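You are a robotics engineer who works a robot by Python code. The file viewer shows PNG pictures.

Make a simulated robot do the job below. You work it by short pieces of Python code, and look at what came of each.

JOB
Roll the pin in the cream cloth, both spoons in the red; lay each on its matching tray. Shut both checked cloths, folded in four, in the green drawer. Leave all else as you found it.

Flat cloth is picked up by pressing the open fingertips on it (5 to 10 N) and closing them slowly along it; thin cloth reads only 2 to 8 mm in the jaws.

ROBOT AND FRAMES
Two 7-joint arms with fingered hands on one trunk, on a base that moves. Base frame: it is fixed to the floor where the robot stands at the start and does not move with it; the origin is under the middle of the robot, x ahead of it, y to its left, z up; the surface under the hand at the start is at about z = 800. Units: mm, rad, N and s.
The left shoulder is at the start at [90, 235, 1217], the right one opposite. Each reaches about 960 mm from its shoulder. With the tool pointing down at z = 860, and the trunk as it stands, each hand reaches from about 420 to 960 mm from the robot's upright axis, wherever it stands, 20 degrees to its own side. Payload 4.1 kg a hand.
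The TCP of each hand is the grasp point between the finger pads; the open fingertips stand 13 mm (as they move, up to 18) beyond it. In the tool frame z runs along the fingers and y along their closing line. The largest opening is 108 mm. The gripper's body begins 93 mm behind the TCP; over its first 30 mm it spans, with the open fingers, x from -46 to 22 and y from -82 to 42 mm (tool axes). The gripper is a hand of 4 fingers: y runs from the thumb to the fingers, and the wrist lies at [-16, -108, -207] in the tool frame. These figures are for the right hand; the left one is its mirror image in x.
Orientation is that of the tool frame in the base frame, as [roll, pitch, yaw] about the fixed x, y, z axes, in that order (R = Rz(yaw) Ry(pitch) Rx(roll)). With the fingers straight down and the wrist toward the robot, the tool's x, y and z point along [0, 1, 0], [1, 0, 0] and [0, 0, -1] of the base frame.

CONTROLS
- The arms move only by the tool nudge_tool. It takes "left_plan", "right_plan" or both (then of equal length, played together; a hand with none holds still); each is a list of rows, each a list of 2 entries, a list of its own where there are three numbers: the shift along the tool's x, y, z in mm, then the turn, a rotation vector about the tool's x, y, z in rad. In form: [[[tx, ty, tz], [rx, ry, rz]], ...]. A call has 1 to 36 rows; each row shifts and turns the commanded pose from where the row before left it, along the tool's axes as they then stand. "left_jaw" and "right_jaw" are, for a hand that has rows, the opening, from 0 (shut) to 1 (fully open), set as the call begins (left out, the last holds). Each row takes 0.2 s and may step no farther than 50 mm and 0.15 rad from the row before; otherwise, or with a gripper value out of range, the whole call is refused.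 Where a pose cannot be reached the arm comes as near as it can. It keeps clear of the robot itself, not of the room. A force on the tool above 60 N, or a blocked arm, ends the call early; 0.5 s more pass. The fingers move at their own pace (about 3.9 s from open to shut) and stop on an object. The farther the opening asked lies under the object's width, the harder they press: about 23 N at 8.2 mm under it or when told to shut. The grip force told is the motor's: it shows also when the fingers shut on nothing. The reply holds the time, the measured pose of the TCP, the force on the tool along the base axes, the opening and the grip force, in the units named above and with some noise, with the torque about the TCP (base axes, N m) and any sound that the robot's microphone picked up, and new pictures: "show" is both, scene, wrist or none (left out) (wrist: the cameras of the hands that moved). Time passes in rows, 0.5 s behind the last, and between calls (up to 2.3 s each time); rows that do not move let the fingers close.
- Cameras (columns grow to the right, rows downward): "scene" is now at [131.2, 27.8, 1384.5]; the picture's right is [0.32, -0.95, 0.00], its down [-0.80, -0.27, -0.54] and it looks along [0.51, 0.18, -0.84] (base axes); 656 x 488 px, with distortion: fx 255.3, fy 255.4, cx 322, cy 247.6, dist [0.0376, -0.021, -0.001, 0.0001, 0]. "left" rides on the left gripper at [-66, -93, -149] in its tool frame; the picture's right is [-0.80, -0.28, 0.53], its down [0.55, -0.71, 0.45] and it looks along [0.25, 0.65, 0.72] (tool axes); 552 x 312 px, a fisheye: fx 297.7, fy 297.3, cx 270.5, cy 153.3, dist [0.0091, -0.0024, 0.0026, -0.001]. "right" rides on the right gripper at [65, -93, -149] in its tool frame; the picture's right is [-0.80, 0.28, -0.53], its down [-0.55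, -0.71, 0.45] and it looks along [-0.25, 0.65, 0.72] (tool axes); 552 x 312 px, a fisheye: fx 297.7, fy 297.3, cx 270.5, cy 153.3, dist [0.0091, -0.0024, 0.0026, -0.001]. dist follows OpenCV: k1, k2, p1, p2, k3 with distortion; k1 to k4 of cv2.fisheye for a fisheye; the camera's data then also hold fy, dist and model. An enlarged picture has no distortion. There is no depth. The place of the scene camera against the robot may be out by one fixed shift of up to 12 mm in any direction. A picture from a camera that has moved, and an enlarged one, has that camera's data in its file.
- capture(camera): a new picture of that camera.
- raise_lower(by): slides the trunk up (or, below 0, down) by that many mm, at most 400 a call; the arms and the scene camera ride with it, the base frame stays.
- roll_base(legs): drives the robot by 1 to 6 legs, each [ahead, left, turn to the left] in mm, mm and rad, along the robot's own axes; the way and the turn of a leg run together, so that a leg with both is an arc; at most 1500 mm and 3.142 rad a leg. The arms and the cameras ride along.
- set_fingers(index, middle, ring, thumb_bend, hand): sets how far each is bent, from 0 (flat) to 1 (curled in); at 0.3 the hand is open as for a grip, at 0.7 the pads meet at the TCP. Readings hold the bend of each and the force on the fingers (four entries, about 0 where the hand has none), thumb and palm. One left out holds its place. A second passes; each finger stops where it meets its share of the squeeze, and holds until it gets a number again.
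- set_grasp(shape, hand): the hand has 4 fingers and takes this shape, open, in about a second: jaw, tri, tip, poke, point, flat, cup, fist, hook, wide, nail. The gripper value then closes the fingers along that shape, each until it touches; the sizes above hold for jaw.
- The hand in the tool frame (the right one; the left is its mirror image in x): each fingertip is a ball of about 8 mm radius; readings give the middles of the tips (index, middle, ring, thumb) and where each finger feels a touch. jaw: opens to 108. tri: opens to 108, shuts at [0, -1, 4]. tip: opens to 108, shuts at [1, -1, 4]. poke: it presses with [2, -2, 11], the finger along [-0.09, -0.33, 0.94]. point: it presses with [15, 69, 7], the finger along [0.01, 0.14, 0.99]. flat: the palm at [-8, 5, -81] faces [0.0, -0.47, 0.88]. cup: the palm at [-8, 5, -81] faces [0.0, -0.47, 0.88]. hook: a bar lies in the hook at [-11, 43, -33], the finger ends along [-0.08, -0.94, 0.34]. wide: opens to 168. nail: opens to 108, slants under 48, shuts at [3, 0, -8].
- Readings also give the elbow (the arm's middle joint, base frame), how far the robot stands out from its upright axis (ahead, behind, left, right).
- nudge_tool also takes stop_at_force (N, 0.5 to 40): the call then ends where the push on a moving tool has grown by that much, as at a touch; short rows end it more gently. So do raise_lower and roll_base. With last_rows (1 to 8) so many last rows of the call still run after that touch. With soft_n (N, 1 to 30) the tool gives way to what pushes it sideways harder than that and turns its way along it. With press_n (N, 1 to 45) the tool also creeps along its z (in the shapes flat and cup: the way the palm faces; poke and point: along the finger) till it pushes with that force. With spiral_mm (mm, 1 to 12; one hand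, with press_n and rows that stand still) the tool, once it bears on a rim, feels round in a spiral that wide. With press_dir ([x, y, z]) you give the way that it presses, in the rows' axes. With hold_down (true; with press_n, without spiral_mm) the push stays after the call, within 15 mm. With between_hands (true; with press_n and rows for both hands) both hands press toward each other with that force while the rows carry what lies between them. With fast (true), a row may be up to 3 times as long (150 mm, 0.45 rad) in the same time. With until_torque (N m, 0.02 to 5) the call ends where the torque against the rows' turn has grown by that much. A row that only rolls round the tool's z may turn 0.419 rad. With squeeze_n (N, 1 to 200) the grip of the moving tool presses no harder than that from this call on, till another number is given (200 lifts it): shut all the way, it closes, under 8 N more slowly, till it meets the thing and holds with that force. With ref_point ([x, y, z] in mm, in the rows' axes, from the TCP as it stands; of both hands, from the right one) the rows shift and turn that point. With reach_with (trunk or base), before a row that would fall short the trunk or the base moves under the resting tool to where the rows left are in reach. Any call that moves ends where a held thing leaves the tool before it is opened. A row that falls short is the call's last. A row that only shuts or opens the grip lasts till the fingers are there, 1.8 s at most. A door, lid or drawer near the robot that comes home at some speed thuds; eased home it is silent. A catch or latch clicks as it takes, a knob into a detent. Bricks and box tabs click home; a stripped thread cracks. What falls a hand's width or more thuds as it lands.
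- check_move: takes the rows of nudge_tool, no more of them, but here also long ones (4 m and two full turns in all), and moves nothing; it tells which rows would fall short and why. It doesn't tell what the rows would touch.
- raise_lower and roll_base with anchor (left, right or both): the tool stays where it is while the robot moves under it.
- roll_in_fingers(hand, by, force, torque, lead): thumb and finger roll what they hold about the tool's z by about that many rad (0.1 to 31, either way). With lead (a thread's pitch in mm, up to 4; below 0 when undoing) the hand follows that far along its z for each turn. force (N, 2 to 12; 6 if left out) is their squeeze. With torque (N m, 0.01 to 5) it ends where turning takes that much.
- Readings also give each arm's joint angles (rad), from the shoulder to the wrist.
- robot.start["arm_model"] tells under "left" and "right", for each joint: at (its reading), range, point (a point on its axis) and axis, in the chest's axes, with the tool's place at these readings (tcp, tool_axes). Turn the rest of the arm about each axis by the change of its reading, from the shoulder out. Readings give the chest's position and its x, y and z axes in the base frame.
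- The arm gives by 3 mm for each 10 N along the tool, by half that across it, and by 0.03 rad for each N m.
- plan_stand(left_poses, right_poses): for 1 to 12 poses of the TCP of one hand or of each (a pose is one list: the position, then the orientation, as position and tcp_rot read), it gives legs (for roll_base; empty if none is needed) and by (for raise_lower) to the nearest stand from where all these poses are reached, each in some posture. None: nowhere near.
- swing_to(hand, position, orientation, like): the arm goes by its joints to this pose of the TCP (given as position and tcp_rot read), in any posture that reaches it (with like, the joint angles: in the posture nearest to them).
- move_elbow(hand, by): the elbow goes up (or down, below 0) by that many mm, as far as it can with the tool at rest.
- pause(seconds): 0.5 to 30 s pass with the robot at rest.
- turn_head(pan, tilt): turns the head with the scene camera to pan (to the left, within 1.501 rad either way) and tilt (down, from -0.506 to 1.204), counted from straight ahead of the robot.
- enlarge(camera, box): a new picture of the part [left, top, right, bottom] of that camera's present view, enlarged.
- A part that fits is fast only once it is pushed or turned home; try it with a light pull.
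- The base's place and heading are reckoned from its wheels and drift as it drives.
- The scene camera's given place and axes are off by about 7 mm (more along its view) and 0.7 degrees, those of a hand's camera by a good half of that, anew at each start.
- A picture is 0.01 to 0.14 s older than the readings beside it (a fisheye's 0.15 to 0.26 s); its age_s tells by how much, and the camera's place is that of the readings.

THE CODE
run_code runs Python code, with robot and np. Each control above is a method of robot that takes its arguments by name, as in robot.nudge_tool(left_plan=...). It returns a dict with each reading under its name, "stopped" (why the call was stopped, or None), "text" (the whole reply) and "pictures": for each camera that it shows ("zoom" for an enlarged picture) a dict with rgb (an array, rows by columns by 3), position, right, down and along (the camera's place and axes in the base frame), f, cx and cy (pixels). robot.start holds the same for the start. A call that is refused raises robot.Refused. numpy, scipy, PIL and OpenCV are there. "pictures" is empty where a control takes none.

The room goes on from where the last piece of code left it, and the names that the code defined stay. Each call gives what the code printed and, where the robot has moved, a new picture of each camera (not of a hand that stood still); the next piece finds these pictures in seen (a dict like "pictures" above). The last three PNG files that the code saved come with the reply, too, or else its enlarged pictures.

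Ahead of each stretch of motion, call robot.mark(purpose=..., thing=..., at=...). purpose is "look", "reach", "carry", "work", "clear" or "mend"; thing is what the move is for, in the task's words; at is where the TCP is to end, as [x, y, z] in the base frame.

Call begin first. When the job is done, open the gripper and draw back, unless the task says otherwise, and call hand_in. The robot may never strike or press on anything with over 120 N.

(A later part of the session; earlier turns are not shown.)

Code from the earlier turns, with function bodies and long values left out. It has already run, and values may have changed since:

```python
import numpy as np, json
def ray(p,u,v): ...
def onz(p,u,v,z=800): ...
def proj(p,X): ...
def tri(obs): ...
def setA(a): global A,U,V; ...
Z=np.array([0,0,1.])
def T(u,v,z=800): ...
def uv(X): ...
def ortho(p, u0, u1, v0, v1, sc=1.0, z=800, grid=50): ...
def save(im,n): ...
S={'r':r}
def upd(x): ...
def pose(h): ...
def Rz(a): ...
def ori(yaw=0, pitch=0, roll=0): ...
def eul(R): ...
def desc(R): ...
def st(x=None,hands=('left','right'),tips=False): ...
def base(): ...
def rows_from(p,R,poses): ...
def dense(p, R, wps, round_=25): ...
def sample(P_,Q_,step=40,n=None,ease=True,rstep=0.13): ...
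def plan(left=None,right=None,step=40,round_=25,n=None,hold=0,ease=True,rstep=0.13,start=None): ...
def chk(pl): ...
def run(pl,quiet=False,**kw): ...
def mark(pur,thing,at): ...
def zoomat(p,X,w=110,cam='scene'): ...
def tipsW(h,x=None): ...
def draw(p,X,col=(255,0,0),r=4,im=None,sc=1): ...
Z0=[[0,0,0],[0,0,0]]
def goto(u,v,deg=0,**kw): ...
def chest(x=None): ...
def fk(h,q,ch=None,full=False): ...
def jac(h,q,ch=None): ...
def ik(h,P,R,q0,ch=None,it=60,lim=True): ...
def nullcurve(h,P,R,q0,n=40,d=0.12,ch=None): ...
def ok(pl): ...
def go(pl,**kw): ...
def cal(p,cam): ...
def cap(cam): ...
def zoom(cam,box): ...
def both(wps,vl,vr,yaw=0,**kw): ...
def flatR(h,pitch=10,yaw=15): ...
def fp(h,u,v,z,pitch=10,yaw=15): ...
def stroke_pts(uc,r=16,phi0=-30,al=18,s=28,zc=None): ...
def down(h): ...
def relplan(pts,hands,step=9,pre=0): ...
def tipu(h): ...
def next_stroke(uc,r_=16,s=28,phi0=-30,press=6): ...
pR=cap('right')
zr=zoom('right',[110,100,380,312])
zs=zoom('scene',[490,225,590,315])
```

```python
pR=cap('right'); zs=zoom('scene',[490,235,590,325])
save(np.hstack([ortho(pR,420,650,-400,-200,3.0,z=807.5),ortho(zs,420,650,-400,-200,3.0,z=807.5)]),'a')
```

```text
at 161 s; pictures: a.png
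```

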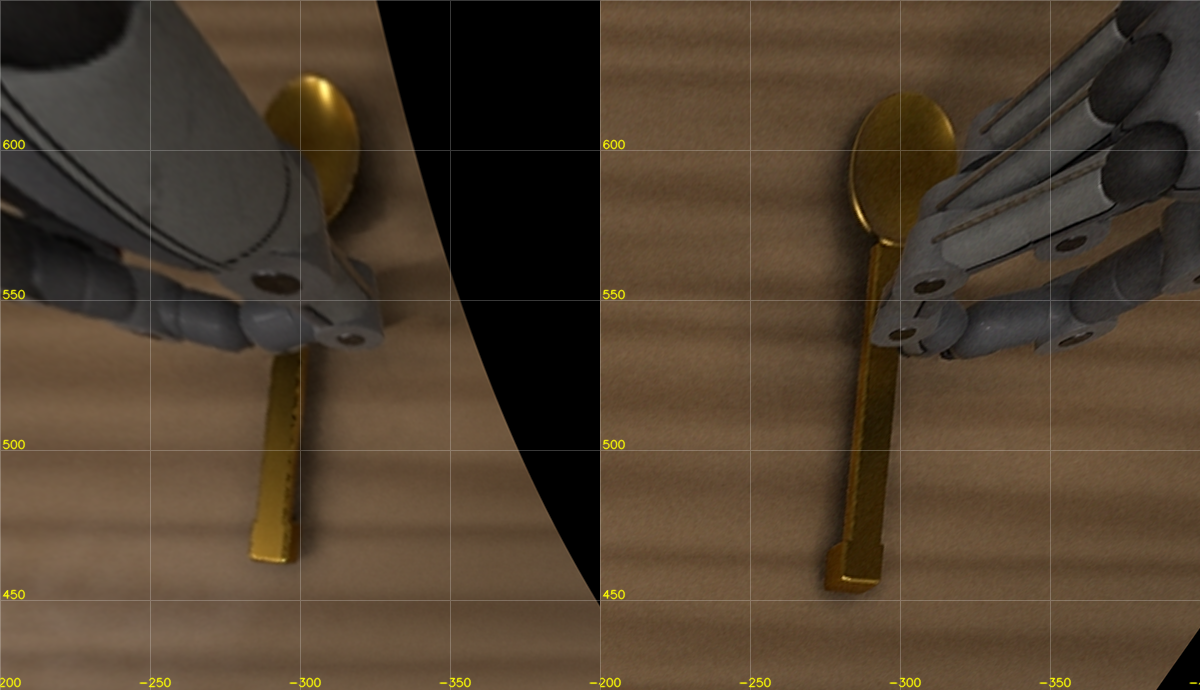

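```python
pl=plan(right=[(T(545,-300,842),ori(86)),(T(596,-302,840),ori(85)),(T(596,-302,812),ori(85))],step=20)
print(ok(pl))
```

```text
CHECK: right hand would fall short: row 5 (row 5: the arm is stretched; short by 8.0 mm and 0.0 rad; the last pose is in reach with the trunk moved by -50.0 mm; with reach_with the robot looks for a place from which the rows are in reach)
False
at 161 s; pictures: scene
```

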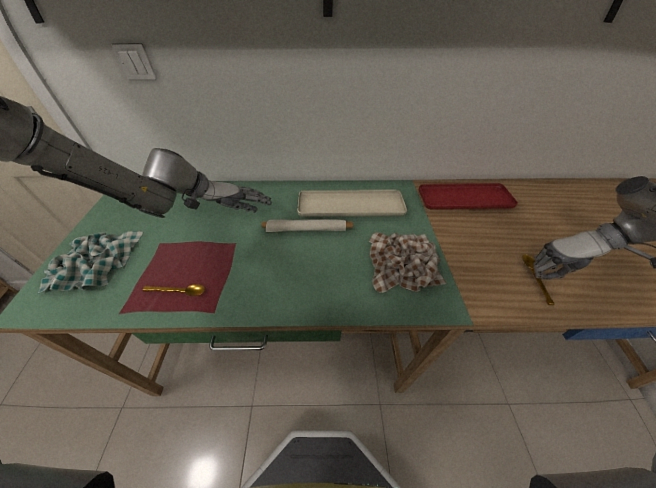

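```python
mark('mend','second spoon',T(596,-302,812))
r=go(plan(right=[(T(550,-301,842),ori(85))],step=20),squeeze_n=200,quiet=True)
r=goto(30,295)
r=upd(robot.set_grasp(shape='jaw',hand='right'))
r=go(plan(right=[(T(596,-302,826),ori(85))],n=6,hold=3),right_jaw=0.48); st(None,['right'],True)
pR=cap('right'); save(ortho(pR,420,650,-400,-200,3.0,z=807.5),'a')
```

```text
base (array([ 31.2, 297.7,   0.2]), 1206.4, [810.0, 290.0, 510.0, 770.0]) None
t 166.2 stopped: None
  right uvz [ 595.6 -302.4  826.7] ypr [85.  -0.1  0. ] F [0.1 1.7 0.7] w 52.3 grip 0.1 jaw ff [0.1, 0.0, 0.0, 0.0, 0.1, 0.0] elb [ 315.4 -263.7 1165. ]
  | right joints allow a turn about the tool's z of: [1.047, -0.524]
t 166.2 stopped: None
  right uvz [ 595.6 -302.4  826.7] ypr [85.  -0.1  0. ] F [0.1 1.7 0.7] w 52.3 grip 0.1 jaw ff [0.1, 0.0, 0.0, 0.0, 0.1, 0.0] elb [ 315.4 -263.7 1165. ]
    tips [[8.8, 33.7, 4.2], [-10.1, 33.6, 3.5], [-27.6, 34.9, -0.4], [-2.3, -34.2, 3.1]] q [0.883, 1.257, -1.114, 0.89, 2.309, -1.414, -1.841] bend [0.5, 0.51, 0.5, 0.51]
  | right joints allow a turn about the tool's z of: [1.047, -0.524]
at 166 s; pictures: scene, right, left, a.png
```

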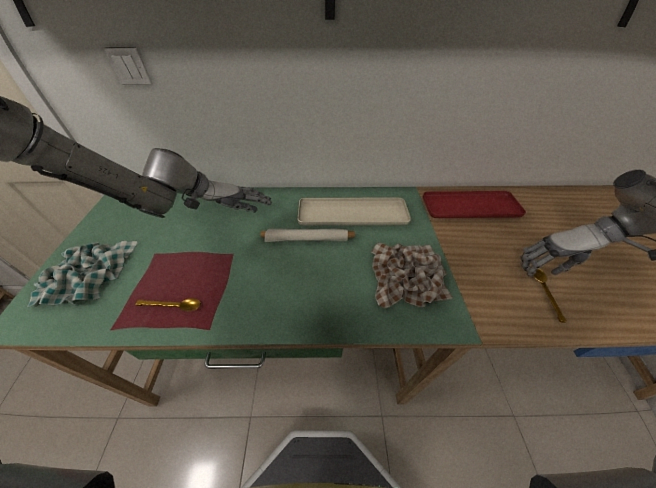

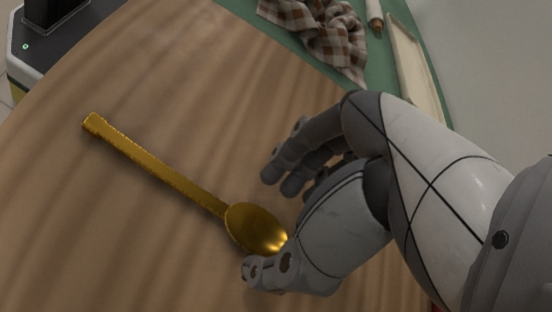

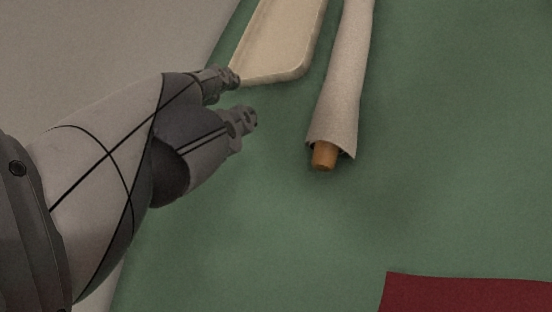

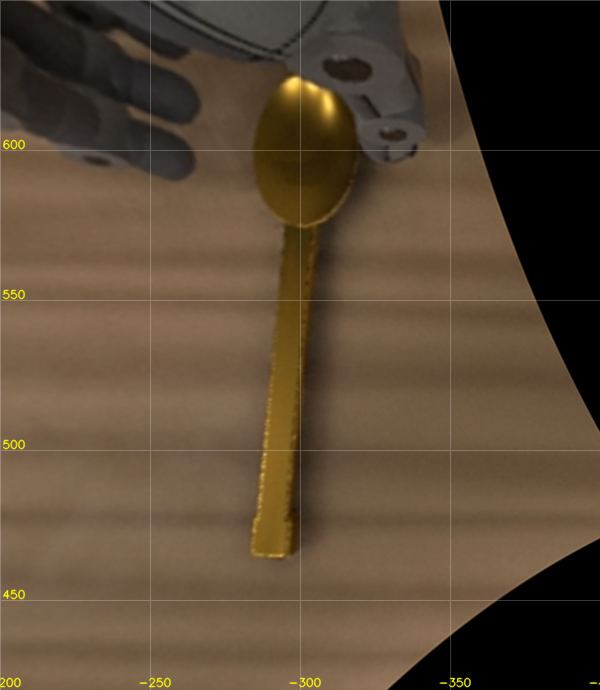

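```python
r=go(plan(right=[(T(598,-302,812.5),ori(85))],step=8),quiet=True)
r=run({'right_plan':[Z0]*4},press_n=5)
r=run({'right_plan':[Z0]*7},press_n=4,right_jaw=0.1,squeeze_n=10); st(None,['right'],True)
r=go(plan(right=[(T(598,-302,832),ori(85))],step=6,ease=False,hold=2)); st(None,['right'],True)
zr=zoom('right',[60,80,340,312]); zs=zoom('scene',[490,235,600,335])
save(np.hstack([zr['rgb'],zoom('right',[210,150,330,270])['rgb']]),'a'); save(zs['rgb'],'b')
```

```text
t 168.2 stopped: None
  right uvz [ 598.1 -301.7  812.5] ypr [85.   0.2  0.1] F [-2.8  0.9  4.8] w 52.1 grip 0.0 jaw ff [3.2, 1.2, 0.0, 0.0, 1.5, 0.1] elb [ 325. -256. 1152.]
  | right joints allow a turn about the tool's z of: [1.047, -0.349]
t 170.9 stopped: None
  right uvz [ 598.6 -300.5  812.9] ypr [85.   0.1  0. ] F [0.8 0.6 5.3] w 28.2 grip 9.9 jaw ff [6.9, 3.3, 0.1, 0.0, 9.4, 0.0] elb [ 323.2 -256.8 1153. ]
  | right joints allow a turn about the tool's z of: [1.047, -0.349]
t 170.9 stopped: None
  right uvz [ 598.6 -300.5  812.9] ypr [85.   0.1  0. ] F [0.8 0.6 5.3] w 28.2 grip 9.9 jaw ff [6.9, 3.3, 0.1, 0.0, 9.4, 0.0] elb [ 323.2 -256.8 1153. ]
    tips [[8.8, 22.5, 4.4], [-10.7, 22.1, 4.2], [-27.3, 15.8, -0.5], [-1.0, -22.8, 2.8]] q [0.874, 1.215, -1.1, 0.831, 2.293, -1.424, -1.866] bend [0.59, 0.6, 0.64, 0.59]
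  | right joints allow a turn about the tool's z of: [1.047, -0.349]
t 172.3 stopped: stopped in row 6 (right hand): the held thing left the tool; the commanded pose is now the measured one
  right uvz [ 598.2 -303.   829.7] ypr [85.  -0.   0.1] F [-0.6  0.4  0.7] w 12.3 grip 0.1 jaw ff [0.0, 0.0, 0.1, 0.1, 0.0, 0.0] elb [ 317.2 -262.9 1163. ]
  | right joints allow a turn about the tool's z of: [1.047, -0.524]
  | stopped in row 6 (right hand): the held thing left the tool; the commanded pose is now the measured one
t 172.3 stopped: stopped in row 6 (right hand): the held thing left the tool; the commanded pose is now the measured one
  right uvz [ 598.2 -303.   829.7] ypr [85.  -0.   0.1] F [-0.6  0.4  0.7] w 12.3 grip 0.1 jaw ff [0.0, 0.0, 0.1, 0.1, 0.0, 0.0] elb [ 317.2 -262.9 1163. ]
    tips [[7.6, 13.4, 4.1], [-9.2, 13.9, 4.4], [-27.1, 14.5, -0.1], [0.0, -15.3, 2.9]] q [0.883, 1.248, -1.091, 0.873, 2.293, -1.433, -1.84] bend [0.66, 0.65, 0.66, 0.65]
  | right joints allow a turn about the tool's z of: [1.047, -0.524]
  | stopped in row 6 (right hand): the held thing left the tool; the commanded pose is now the measured one
at 172 s; pictures: scene, right, a.png, b.png
```

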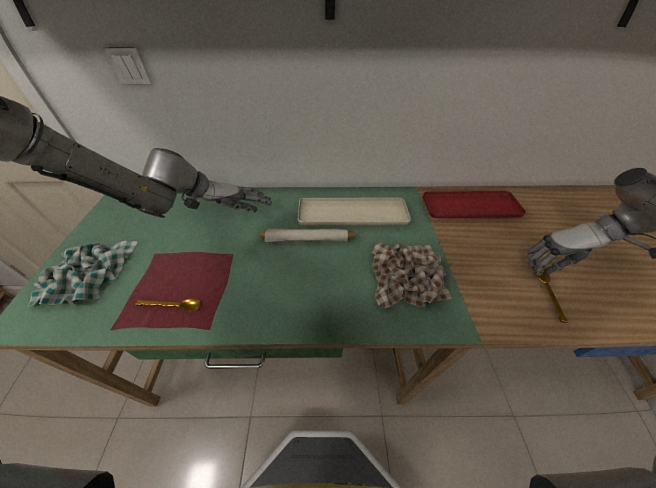

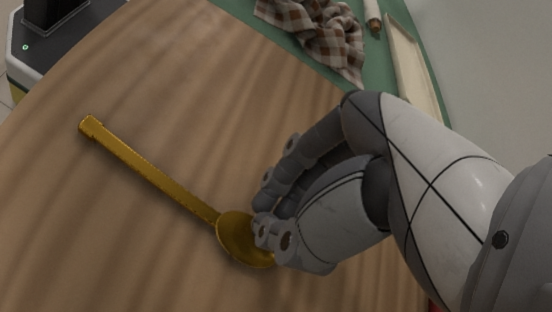

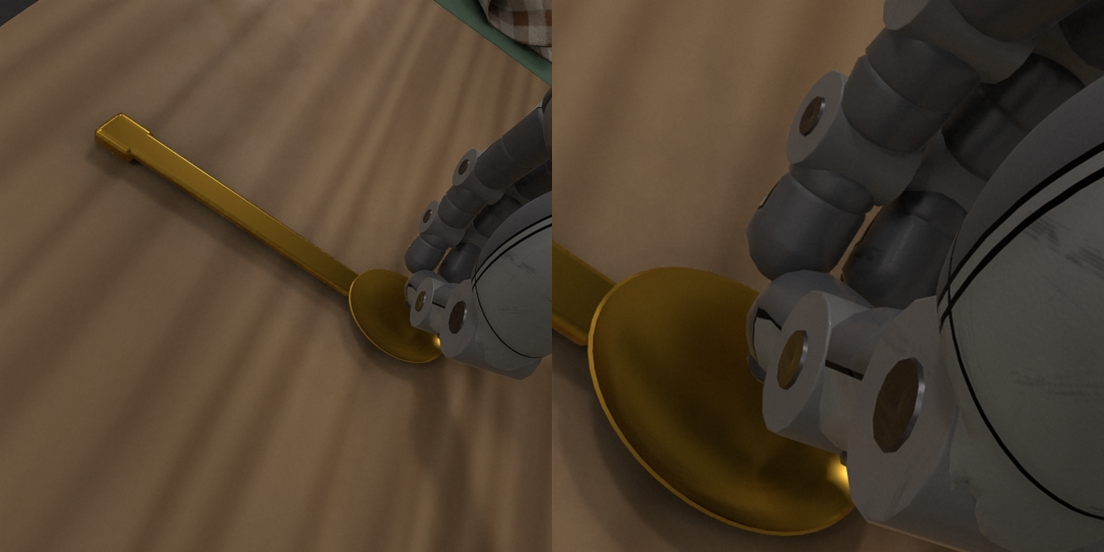

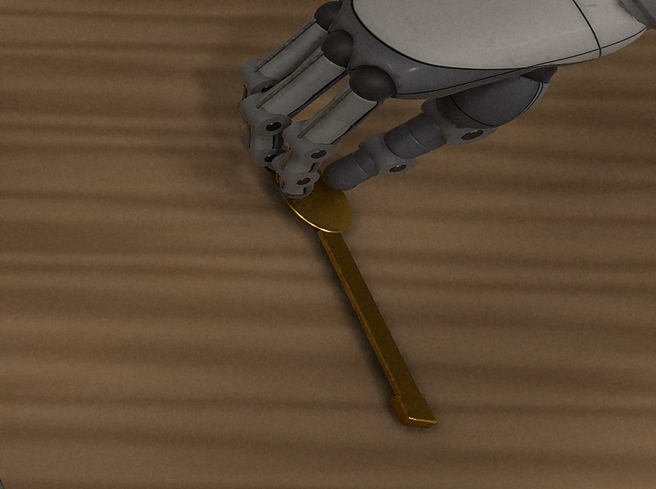

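```python
pR=cap('right'); zs=zoom('scene',[490,250,620,360])
save(np.hstack([ortho(pR,370,650,-400,-200,2.8,z=800),ortho(zs,370,650,-400,-200,2.8,z=800)]),'a')
print(uv(onz(pR,87,121,806.5)),uv(onz(pR,218,219,806.5)))
```

```text
[ 467.6 -290.6  806.5] [ 575.1 -306.3  806.5]
at 172 s; pictures: a.png
```

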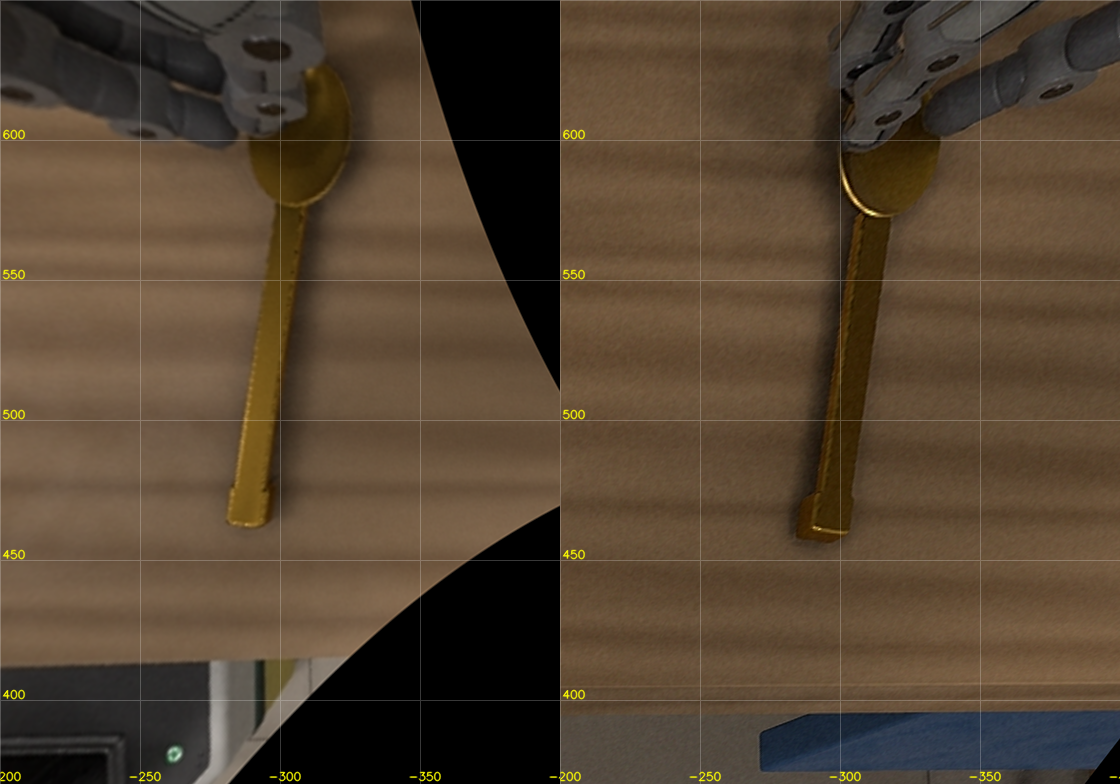

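```python
r=upd(robot.set_grasp(shape='poke',hand='right')); st(None,['right'],True)
Rp=ori(82); tipP=np.array(S['r']['right_fingertips'][0])
c0=T(599,-309,822)-Rp@tipP
r=go(plan(right=[(c0,Rp)],step=10),squeeze_n=200,quiet=True)
r=go(plan(right=[(c0-Z*16,Rp)],step=4,ease=False),stop_at_force=5); print(uv(tipsW('right')[0]))
save(zoom('right',[190,150,330,290])['rgb'],'a')
```

```text
t 173.9 stopped: None
  right uvz [ 598.  -303.1  829.7] ypr [85.  -0.   0.1] F [-0.6  0.3  0.7] w 0.0 grip 0.0 poke ff [0.1, 0.0, 0.1, 0.0, 0.0, 0.0] elb [ 317.2 -262.9 1163. ]
    tips [[1.9, 7.9, 5.5], [-8.9, -2.9, -48.7], [-27.1, -7.7, -55.8], [8.0, -0.9, -41.8]] q [0.883, 1.248, -1.093, 0.873, 2.293, -1.433, -1.84] bend [0.66, 0.92, 0.92, 1.0]
t 176.3 stopped: stopped in row 5 (right hand): the force on the tool changed by as much as was asked; the commanded pose now lies on the row's line, as far along as the tool got
  right uvz [ 599.8 -316.9  819.4] ypr [82.1 -0.  -0.2] F [-0.1 -0.4  3.6] w 0.0 grip 0.1 poke ff [3.0, 0.0, 0.0, 0.1, 0.0, 0.0] elb [ 325. -256. 1152.]
  | right joints allow a turn about the tool's z of: [1.047, -0.175]
  | stopped in row 5 (right hand): the force on the tool changed by as much as was asked; the commanded pose now lies on the row's line, as far along as the tool got
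[ 596.9 -316.6  817. ]
at 176 s; pictures: scene, right, a.png
```

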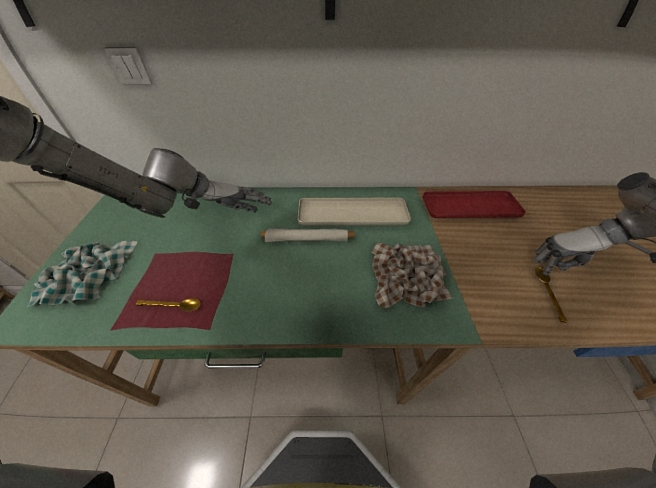

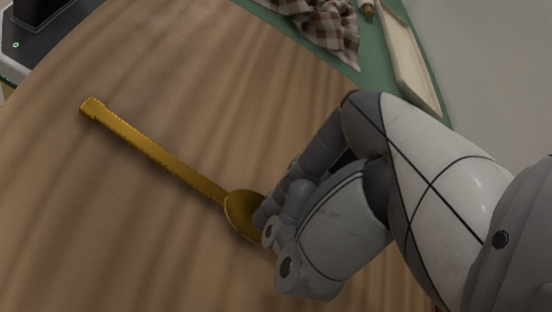

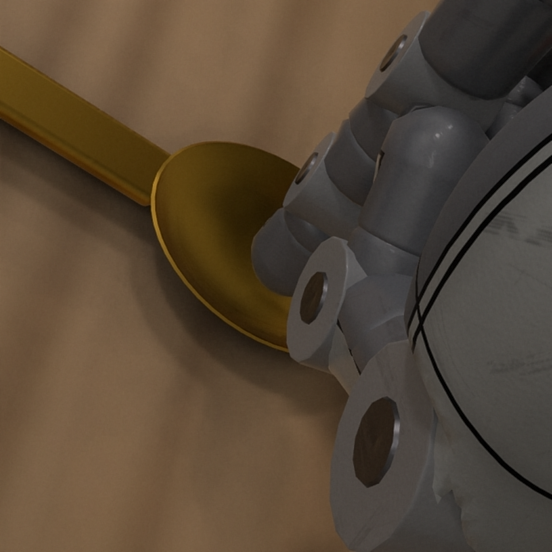

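```python
p,R=pose('right'); dd=T(-np.cos(np.radians(9.5)),np.sin(np.radians(9.5)),0)
r=go(plan(right=[(p+dd*45,R)],step=8,ease=False),press_n=3.5,press_dir=[0,0,1]); print(uv(tipsW('right')[0]))
pR=cap('right'); save(ortho(pR,350,650,-400,-200,2.6,z=806),'a')
```

```text
t 178.0 stopped: None
  right uvz [ 555.1 -309.3  820.7] ypr [82.  -0.3  0.3] F [0.9 0.4 3.7] w 0.0 grip 0.1 poke ff [5.0, 0.0, 0.0, 0.0, 0.0, 0.1] elb [ 269.9 -289.3 1174. ]
  | right joints allow a turn about the tool's z of: [1.047, -1.745]
[ 553.8 -305.1  816.9]
at 178 s; pictures: scene, right, a.png
```

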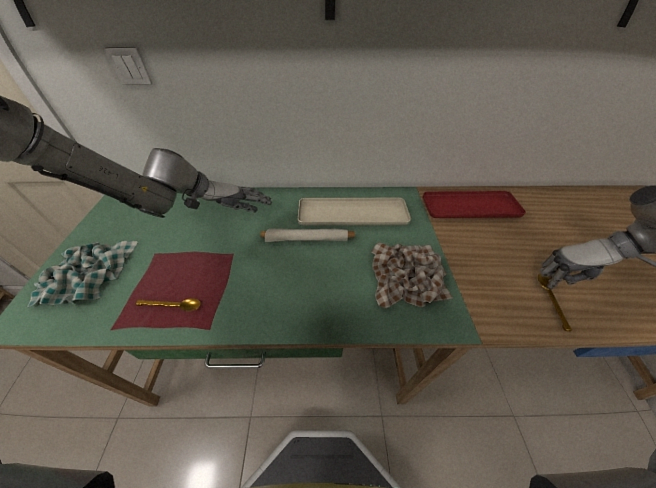

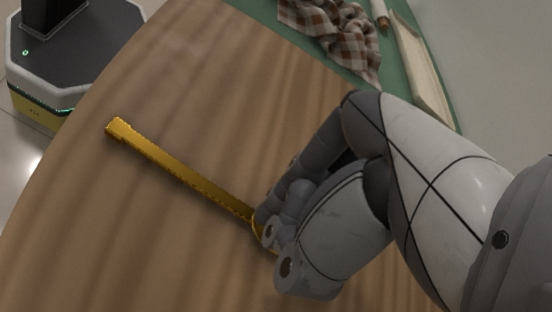

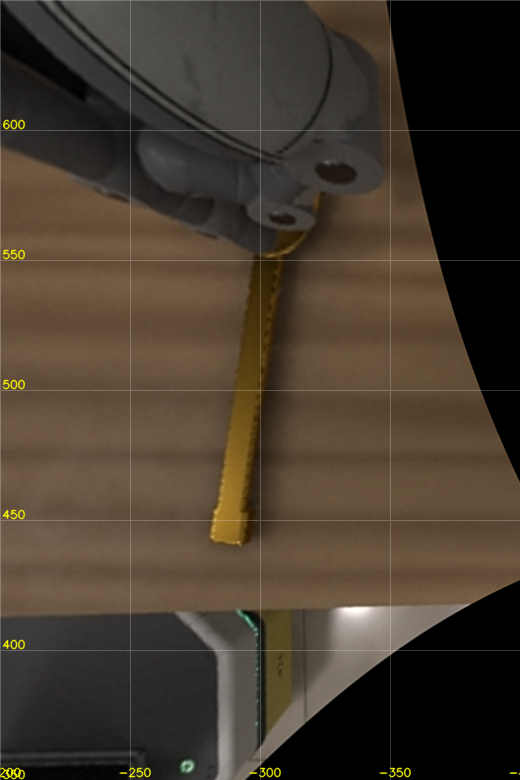

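```python
p,R=pose('right'); dd=T(-np.cos(np.radians(8.5)),np.sin(np.radians(8.5)),0)
r=go(plan(right=[(p+dd*42,R)],step=6,ease=False),press_n=3,press_dir=[0,0,1]); print(uv(tipsW('right')[0]))
pR=cap('right'); save(ortho(pR,350,650,-400,-200,2.6,z=806),'a')
```

```text
t 180.0 stopped: None
  right uvz [ 513.8 -302.6  818.4] ypr [82.1 -0.3  0.2] F [2.9 1.6 5.5] w 0.0 grip 0.1 poke ff [5.5, 0.0, 0.1, 0.1, 0.0, 0.1] elb [ 231.  -305.1 1193. ]
  | right joints allow a turn about the tool's z of: [1.047, -1.92]
[ 510.2 -304.7  816.9]
at 180 s; pictures: scene, right, a.png
```

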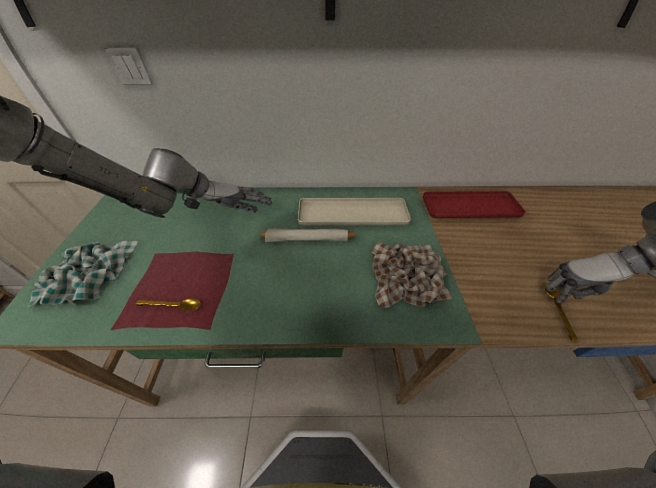

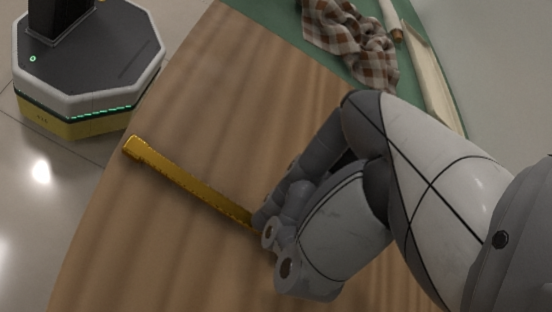

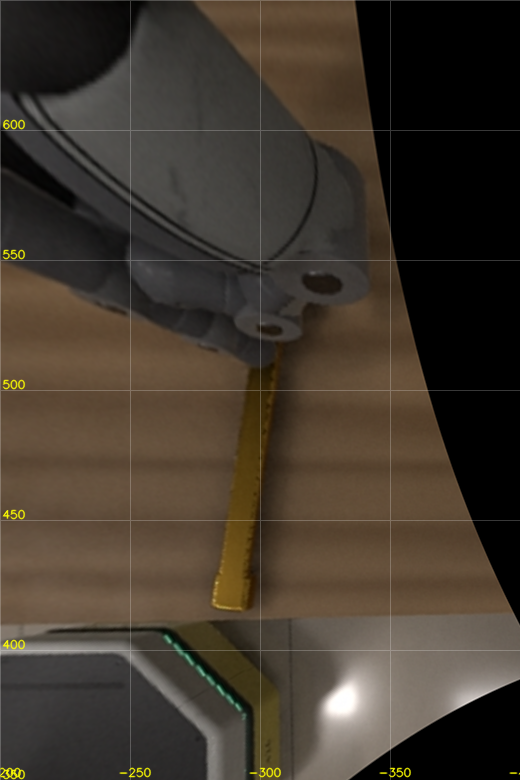

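```python
p,R=pose('right')
r=go(plan(right=[(p+T(-12,3.5,0),R),(p+T(-58,8.5,0),R)],step=6,ease=False,round_=4),press_n=3,press_dir=[0,0,1]); print(uv(tipsW('right')[0]))
pR=cap('right'); zs=zoom('scene',[510,270,630,370]); save(np.hstack([ortho(pR,340,600,-400,-200,2.8,z=803),ortho(zs,340,600,-400,-200,2.8,z=803)]),'a')
```

```text
t 182.5 stopped: None
  right uvz [ 455.4 -294.1  813.6] ypr [82.1 -0.3  0.3] F [-0.4  1.8  0.2] w 0.0 grip 0.1 poke ff [0.1, 0.0, 0.0, 0.0, 0.0, 0.0] elb [ 188.6 -316.  1222. ]
  | right joints allow a turn about the tool's z of: [0.873, -2.094]
[ 451.9 -295.2  810.5]
at 183 s; pictures: scene, right, a.png
```

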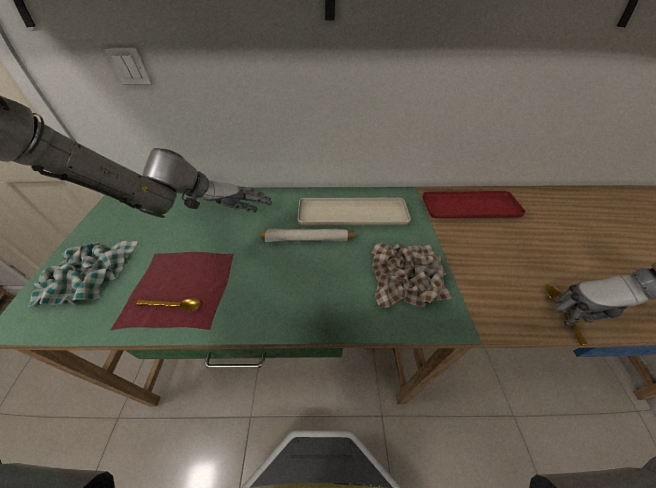

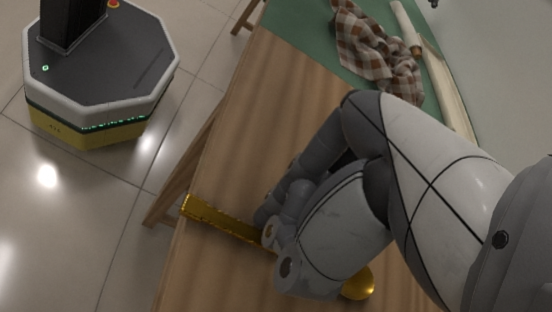

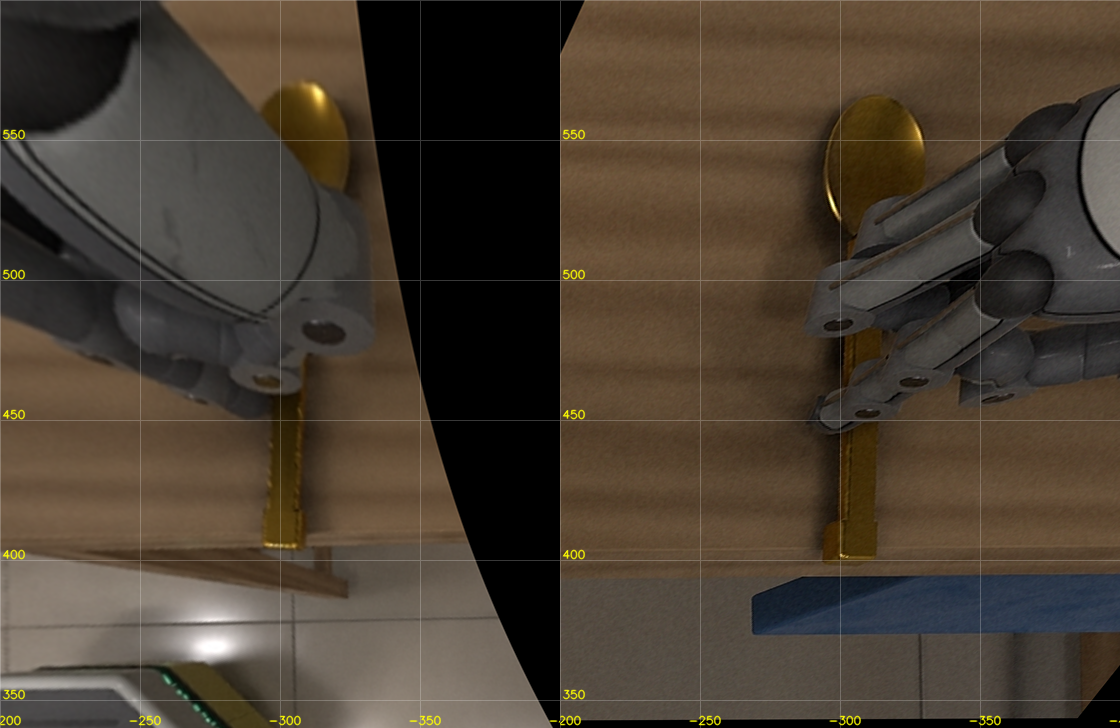

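```python
r=go(plan(right=[(T(450,-294,828),ori(85)),(T(432,-300,832),ori(88))],step=14,round_=8),quiet=True)
r=upd(robot.set_grasp(shape='tri',hand='right'))
r=go(plan(right=[(T(427,-301,824),ori(88))],n=12,hold=2),right_jaw=0.2); st(None,['right'],True)
pR=cap('right'); save(ortho(pR,340,600,-400,-200,2.8,z=807),'a')
```

```text
t 189.2 stopped: None
  right uvz [ 427.6 -300.7  823.7] ypr [88.2 -0.   0.3] F [-0.9  0.6 -0.6] w 22.2 grip 0.0 tri ff [0.0, 0.1, 0.0, 0.0, 0.0, 0.1] elb [ 176.4 -318.3 1235. ]
  | right joints allow a turn about the tool's z of: [1.047, -1.92]
t 189.2 stopped: None
  right uvz [ 427.6 -300.7  823.7] ypr [88.2 -0.   0.3] F [-0.9  0.6 -0.6] w 22.2 grip 0.0 tri ff [0.0, 0.1, 0.0, 0.0, 0.0, 0.1] elb [ 176.4 -318.3 1235. ]
    tips [[8.4, 17.5, 4.9], [-9.5, 19.3, 3.8], [-27.2, -7.0, -58.8], [-1.2, -18.4, 3.0]] q [0.49, 1.658, -1.023, 1.506, 2.457, -1.154, -1.92] bend [0.62, 0.62, 0.95, 0.61]
  | right joints allow a turn about the tool's z of: [1.047, -1.92]
at 189 s; pictures: scene, right, a.png
```

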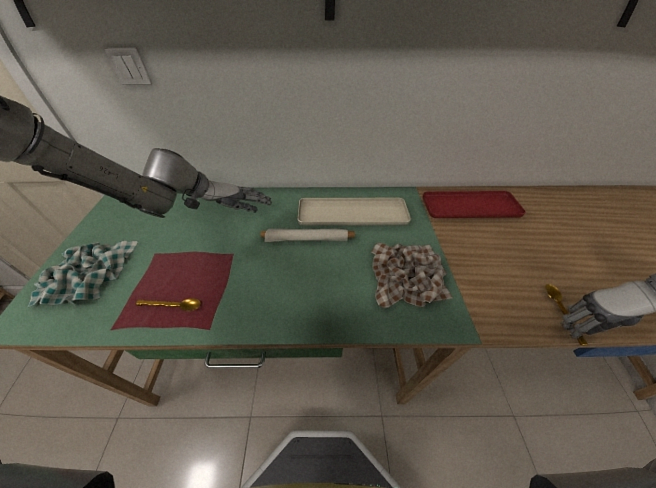

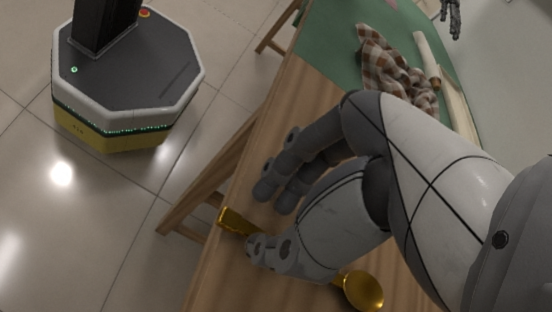

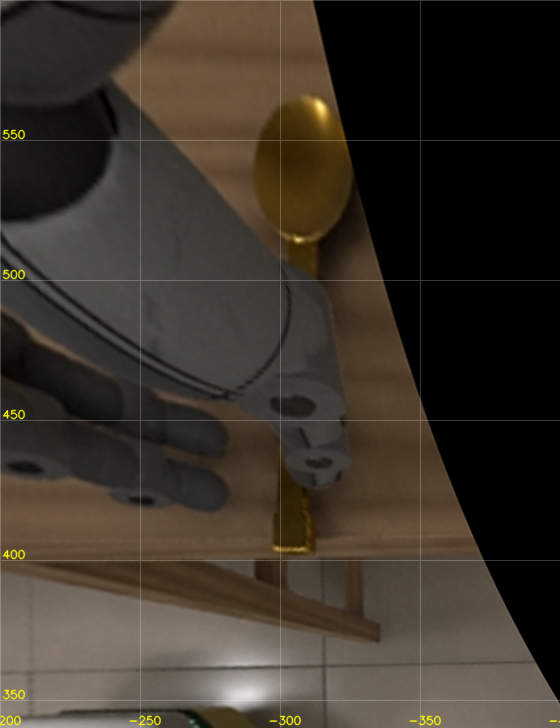

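```python
r=go(plan(right=[(T(430,-305,818),ori(88.5)),(T(430,-305,813),ori(88.5))],step=6,round_=4),quiet=True)
r=run({'right_plan':[Z0]*6},right_jaw=0,squeeze_n=4); st(None,['right'],True)
r=go(plan(right=[(T(389,-304,812.6),ori(88.5))],step=6))
pR=cap('right'); zs=zoom('scene',[530,280,650,380]); save(np.hstack([ortho(pR,320,580,-400,-200,2.8,z=805),ortho(zs,320,580,-400,-200,2.8,z=805)]),'a'); save(zoom('right',[180,150,340,310])['rgb'],'b')
```

```text
t 192.6 stopped: None
  right uvz [ 430.1 -305.4  814. ] ypr [88.2  0.1 -0.1] F [-0.6  1.9  1.8] w 7.2 grip 4.0 tri ff [1.8, 1.4, 0.0, 0.1, 3.8, 0.0] elb [ 180.5 -317.5 1226. ]
  | right joints allow a turn about the tool's z of: [1.222, -1.92]
t 192.6 stopped: None
  right uvz [ 430.1 -305.4  814. ] ypr [88.2  0.1 -0.1] F [-0.6  1.9  1.8] w 7.2 grip 4.0 tri ff [1.8, 1.4, 0.0, 0.1, 3.8, 0.0] elb [ 180.5 -317.5 1226. ]
    tips [[10.5, 8.5, 3.7], [-9.1, 9.3, 4.9], [-26.8, -5.8, -66.7], [0.1, -13.7, 2.8]] q [0.483, 1.632, -1.019, 1.47, 2.454, -1.157, -1.943] bend [0.69, 0.69, 1.0, 0.66]
  | right joints allow a turn about the tool's z of: [1.222, -1.92]
t 194.5 stopped: None
  right uvz [ 388.3 -303.8  811.9] ypr [88.6  0.1  0.1] F [0.4 1.7 2.3] w 7.0 grip 3.9 tri ff [0.0, 0.8, 0.0, 0.1, 1.4, 0.1] elb [ 159.4 -319.6 1247. ]
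  | right joints allow a turn about the tool's z of: [1.92, -1.92]
at 195 s; pictures: scene, right, a.png, b.png
```

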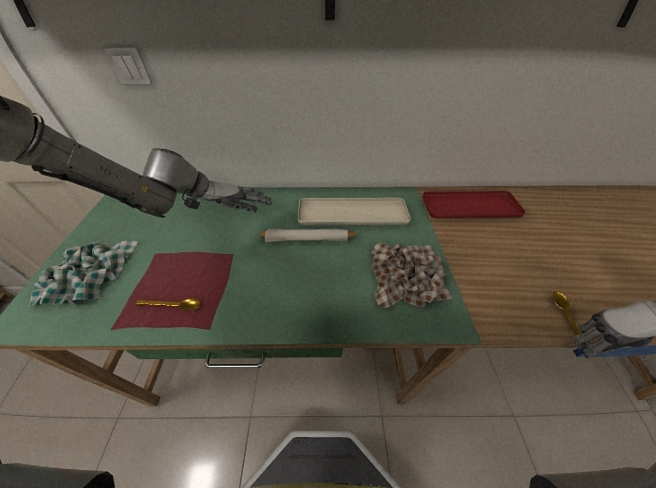

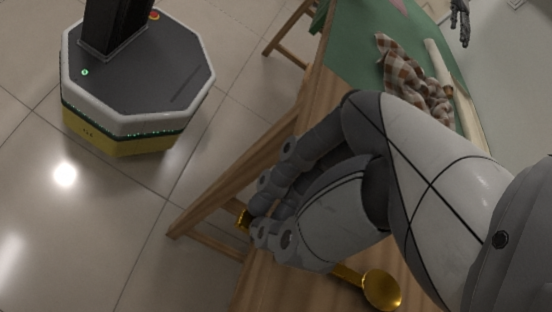

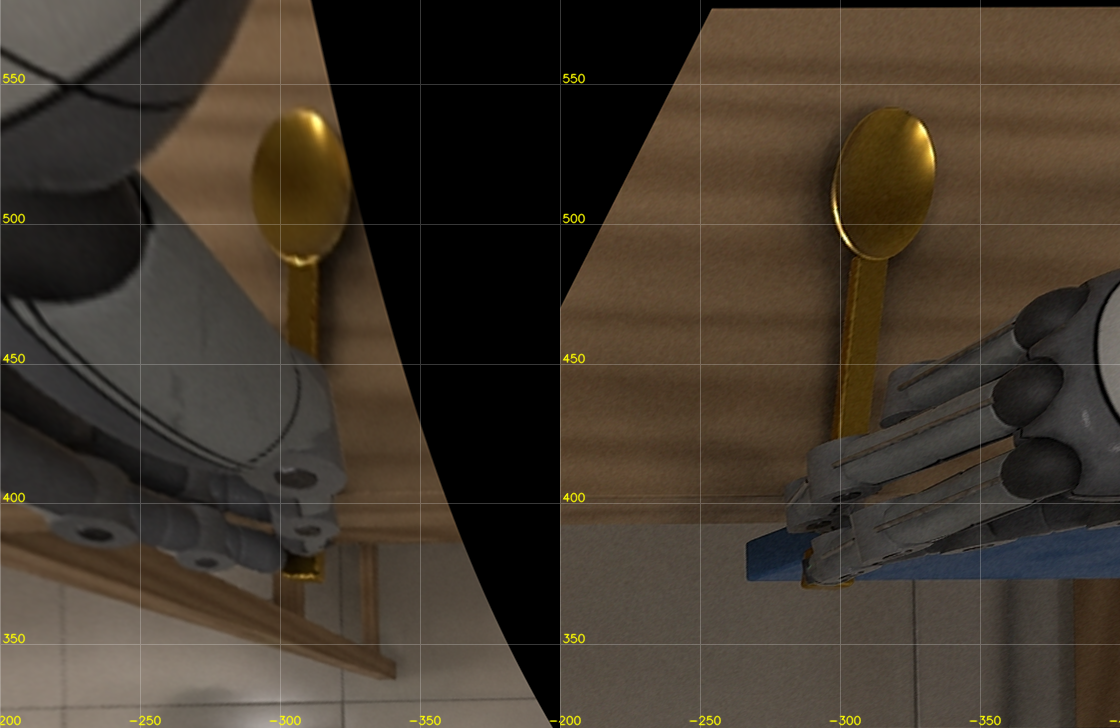

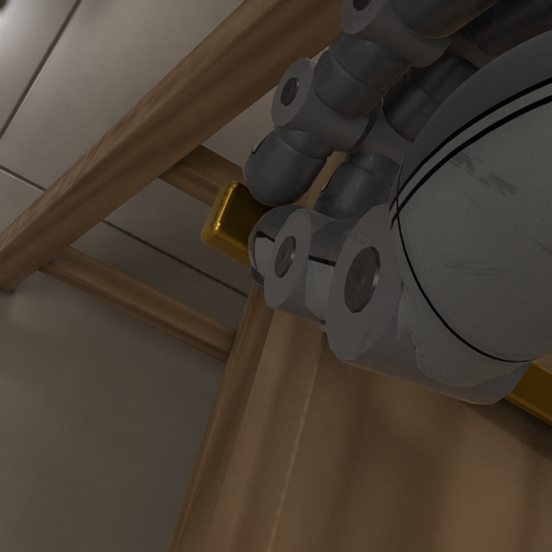

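```python
r=go(plan(right=[(T(386,-304,809),ori(88.5))],n=4),right_jaw=0.24,squeeze_n=200); st(None,['right'],True)
zr=zoom('right',[200,160,320,280]); zs=zoom('scene',[555,320,625,375])
save(draw(zr,tipsW('right')),'a'); save(draw(zs,tipsW('right')),'b')
pR=cap('right'); zs2=zoom('scene',[530,280,650,380]); save(np.hstack([ortho(pR,320,580,-400,-200,2.8,z=803),ortho(zs2,320,580,-400,-200,2.8,z=803)]),'c')
```

```text
t 196.4 stopped: None
  right uvz [ 386.  -304.6  809.5] ypr [88.6  0.   0.1] F [0.  2.5 2.1] w 25.9 grip 0.1 tri ff [0.1, 0.1, 0.0, 0.1, 1.3, 0.0] elb [ 158.5 -320.  1246. ]
  | right joints allow a turn about the tool's z of: [1.92, -1.92]
t 196.4 stopped: None
  right uvz [ 386.  -304.6  809.5] ypr [88.6  0.   0.1] F [0.  2.5 2.1] w 25.9 grip 0.1 tri ff [0.1, 0.1, 0.0, 0.1, 1.3, 0.0] elb [ 158.5 -320.  1246. ]
    tips [[8.9, 19.7, 4.0], [-8.8, 19.8, 3.6], [-27.3, -7.9, -59.9], [-1.4, -21.9, 2.6]] q [0.391, 1.707, -1.025, 1.56, 2.508, -1.091, -2.012] bend [0.61, 0.61, 0.95, 0.6]
  | right joints allow a turn about the tool's z of: [1.92, -1.92]
at 197 s; pictures: scene, right, a.png, b.png, c.png
```

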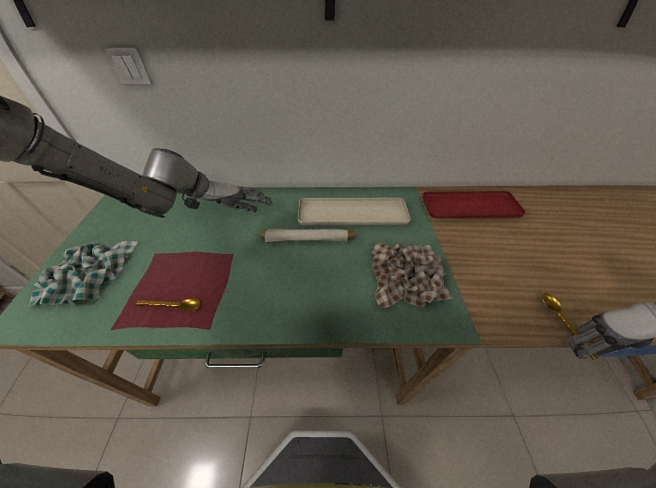

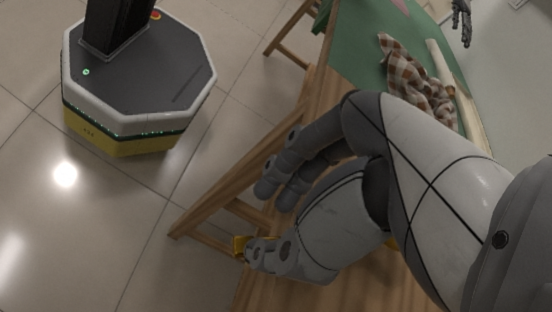

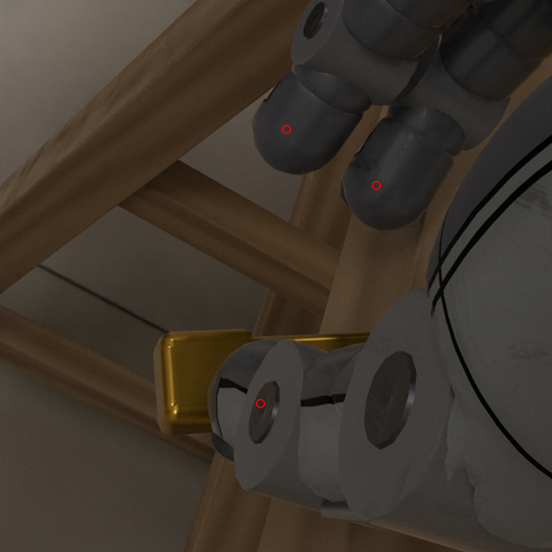

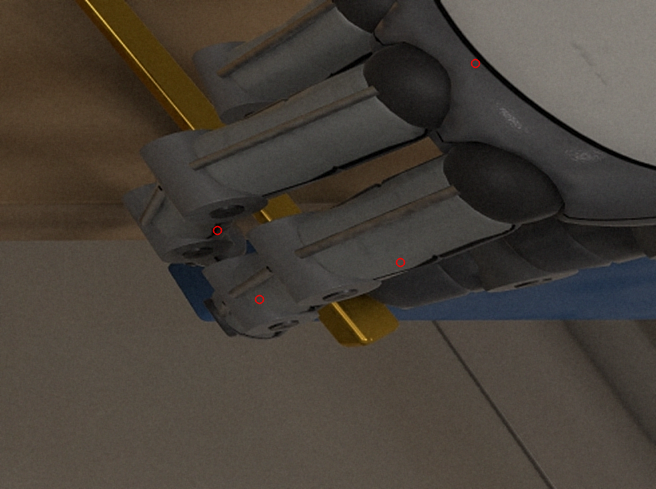

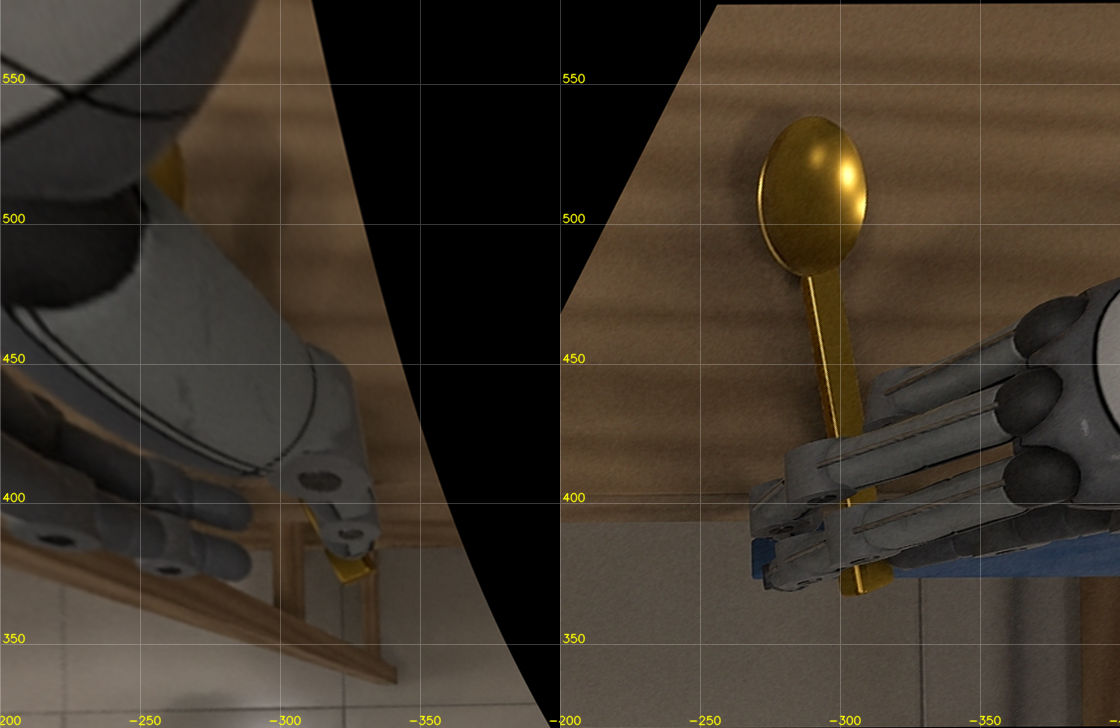

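```python
r=go(plan(right=[(T(387,-304.6,823),ori(88.5))],step=2.5,ease=False,hold=2)); st(None,['right'],True)
zr=zoom('right',[200,160,340,300]); zs=zoom('scene',[530,280,650,380])
save(draw(zr,tipsW('right')),'a'); save(zs['rgb'],'b')
pR=cap('right'); save(np.hstack([ortho(pR,320,580,-400,-200,2.8,z=803),ortho(zs,320,580,-400,-200,2.8,z=803)]),'c')
```

```text
t 198.3 stopped: None
  right uvz [ 387.1 -304.4  822.6] ypr [88.6  0.1  0.2] F [-0.   1.2 -1.1] w 24.7 grip 0.1 tri ff [0.0, 0.0, 0.0, 0.0, 0.1, 0.0] elb [ 155.8 -319.1 1255. ]
  | right joints allow a turn about the tool's z of: [0.698, -1.92]
t 198.3 stopped: None
  right uvz [ 387.1 -304.4  822.6] ypr [88.6  0.1  0.2] F [-0.   1.2 -1.1] w 24.7 grip 0.1 tri ff [0.0, 0.0, 0.0, 0.0, 0.1, 0.0] elb [ 155.8 -319.1 1255. ]
    tips [[8.9, 19.7, 4.0], [-8.8, 19.8, 3.6], [-27.3, -7.9, -59.9], [-1.4, -21.9, 2.6]] q [0.396, 1.73, -1.014, 1.576, 2.517, -1.103, -2.002] bend [0.61, 0.61, 0.95, 0.61]
  | right joints allow a turn about the tool's z of: [0.698, -1.92]
at 198 s; pictures: scene, right, a.png, b.png, c.png
```

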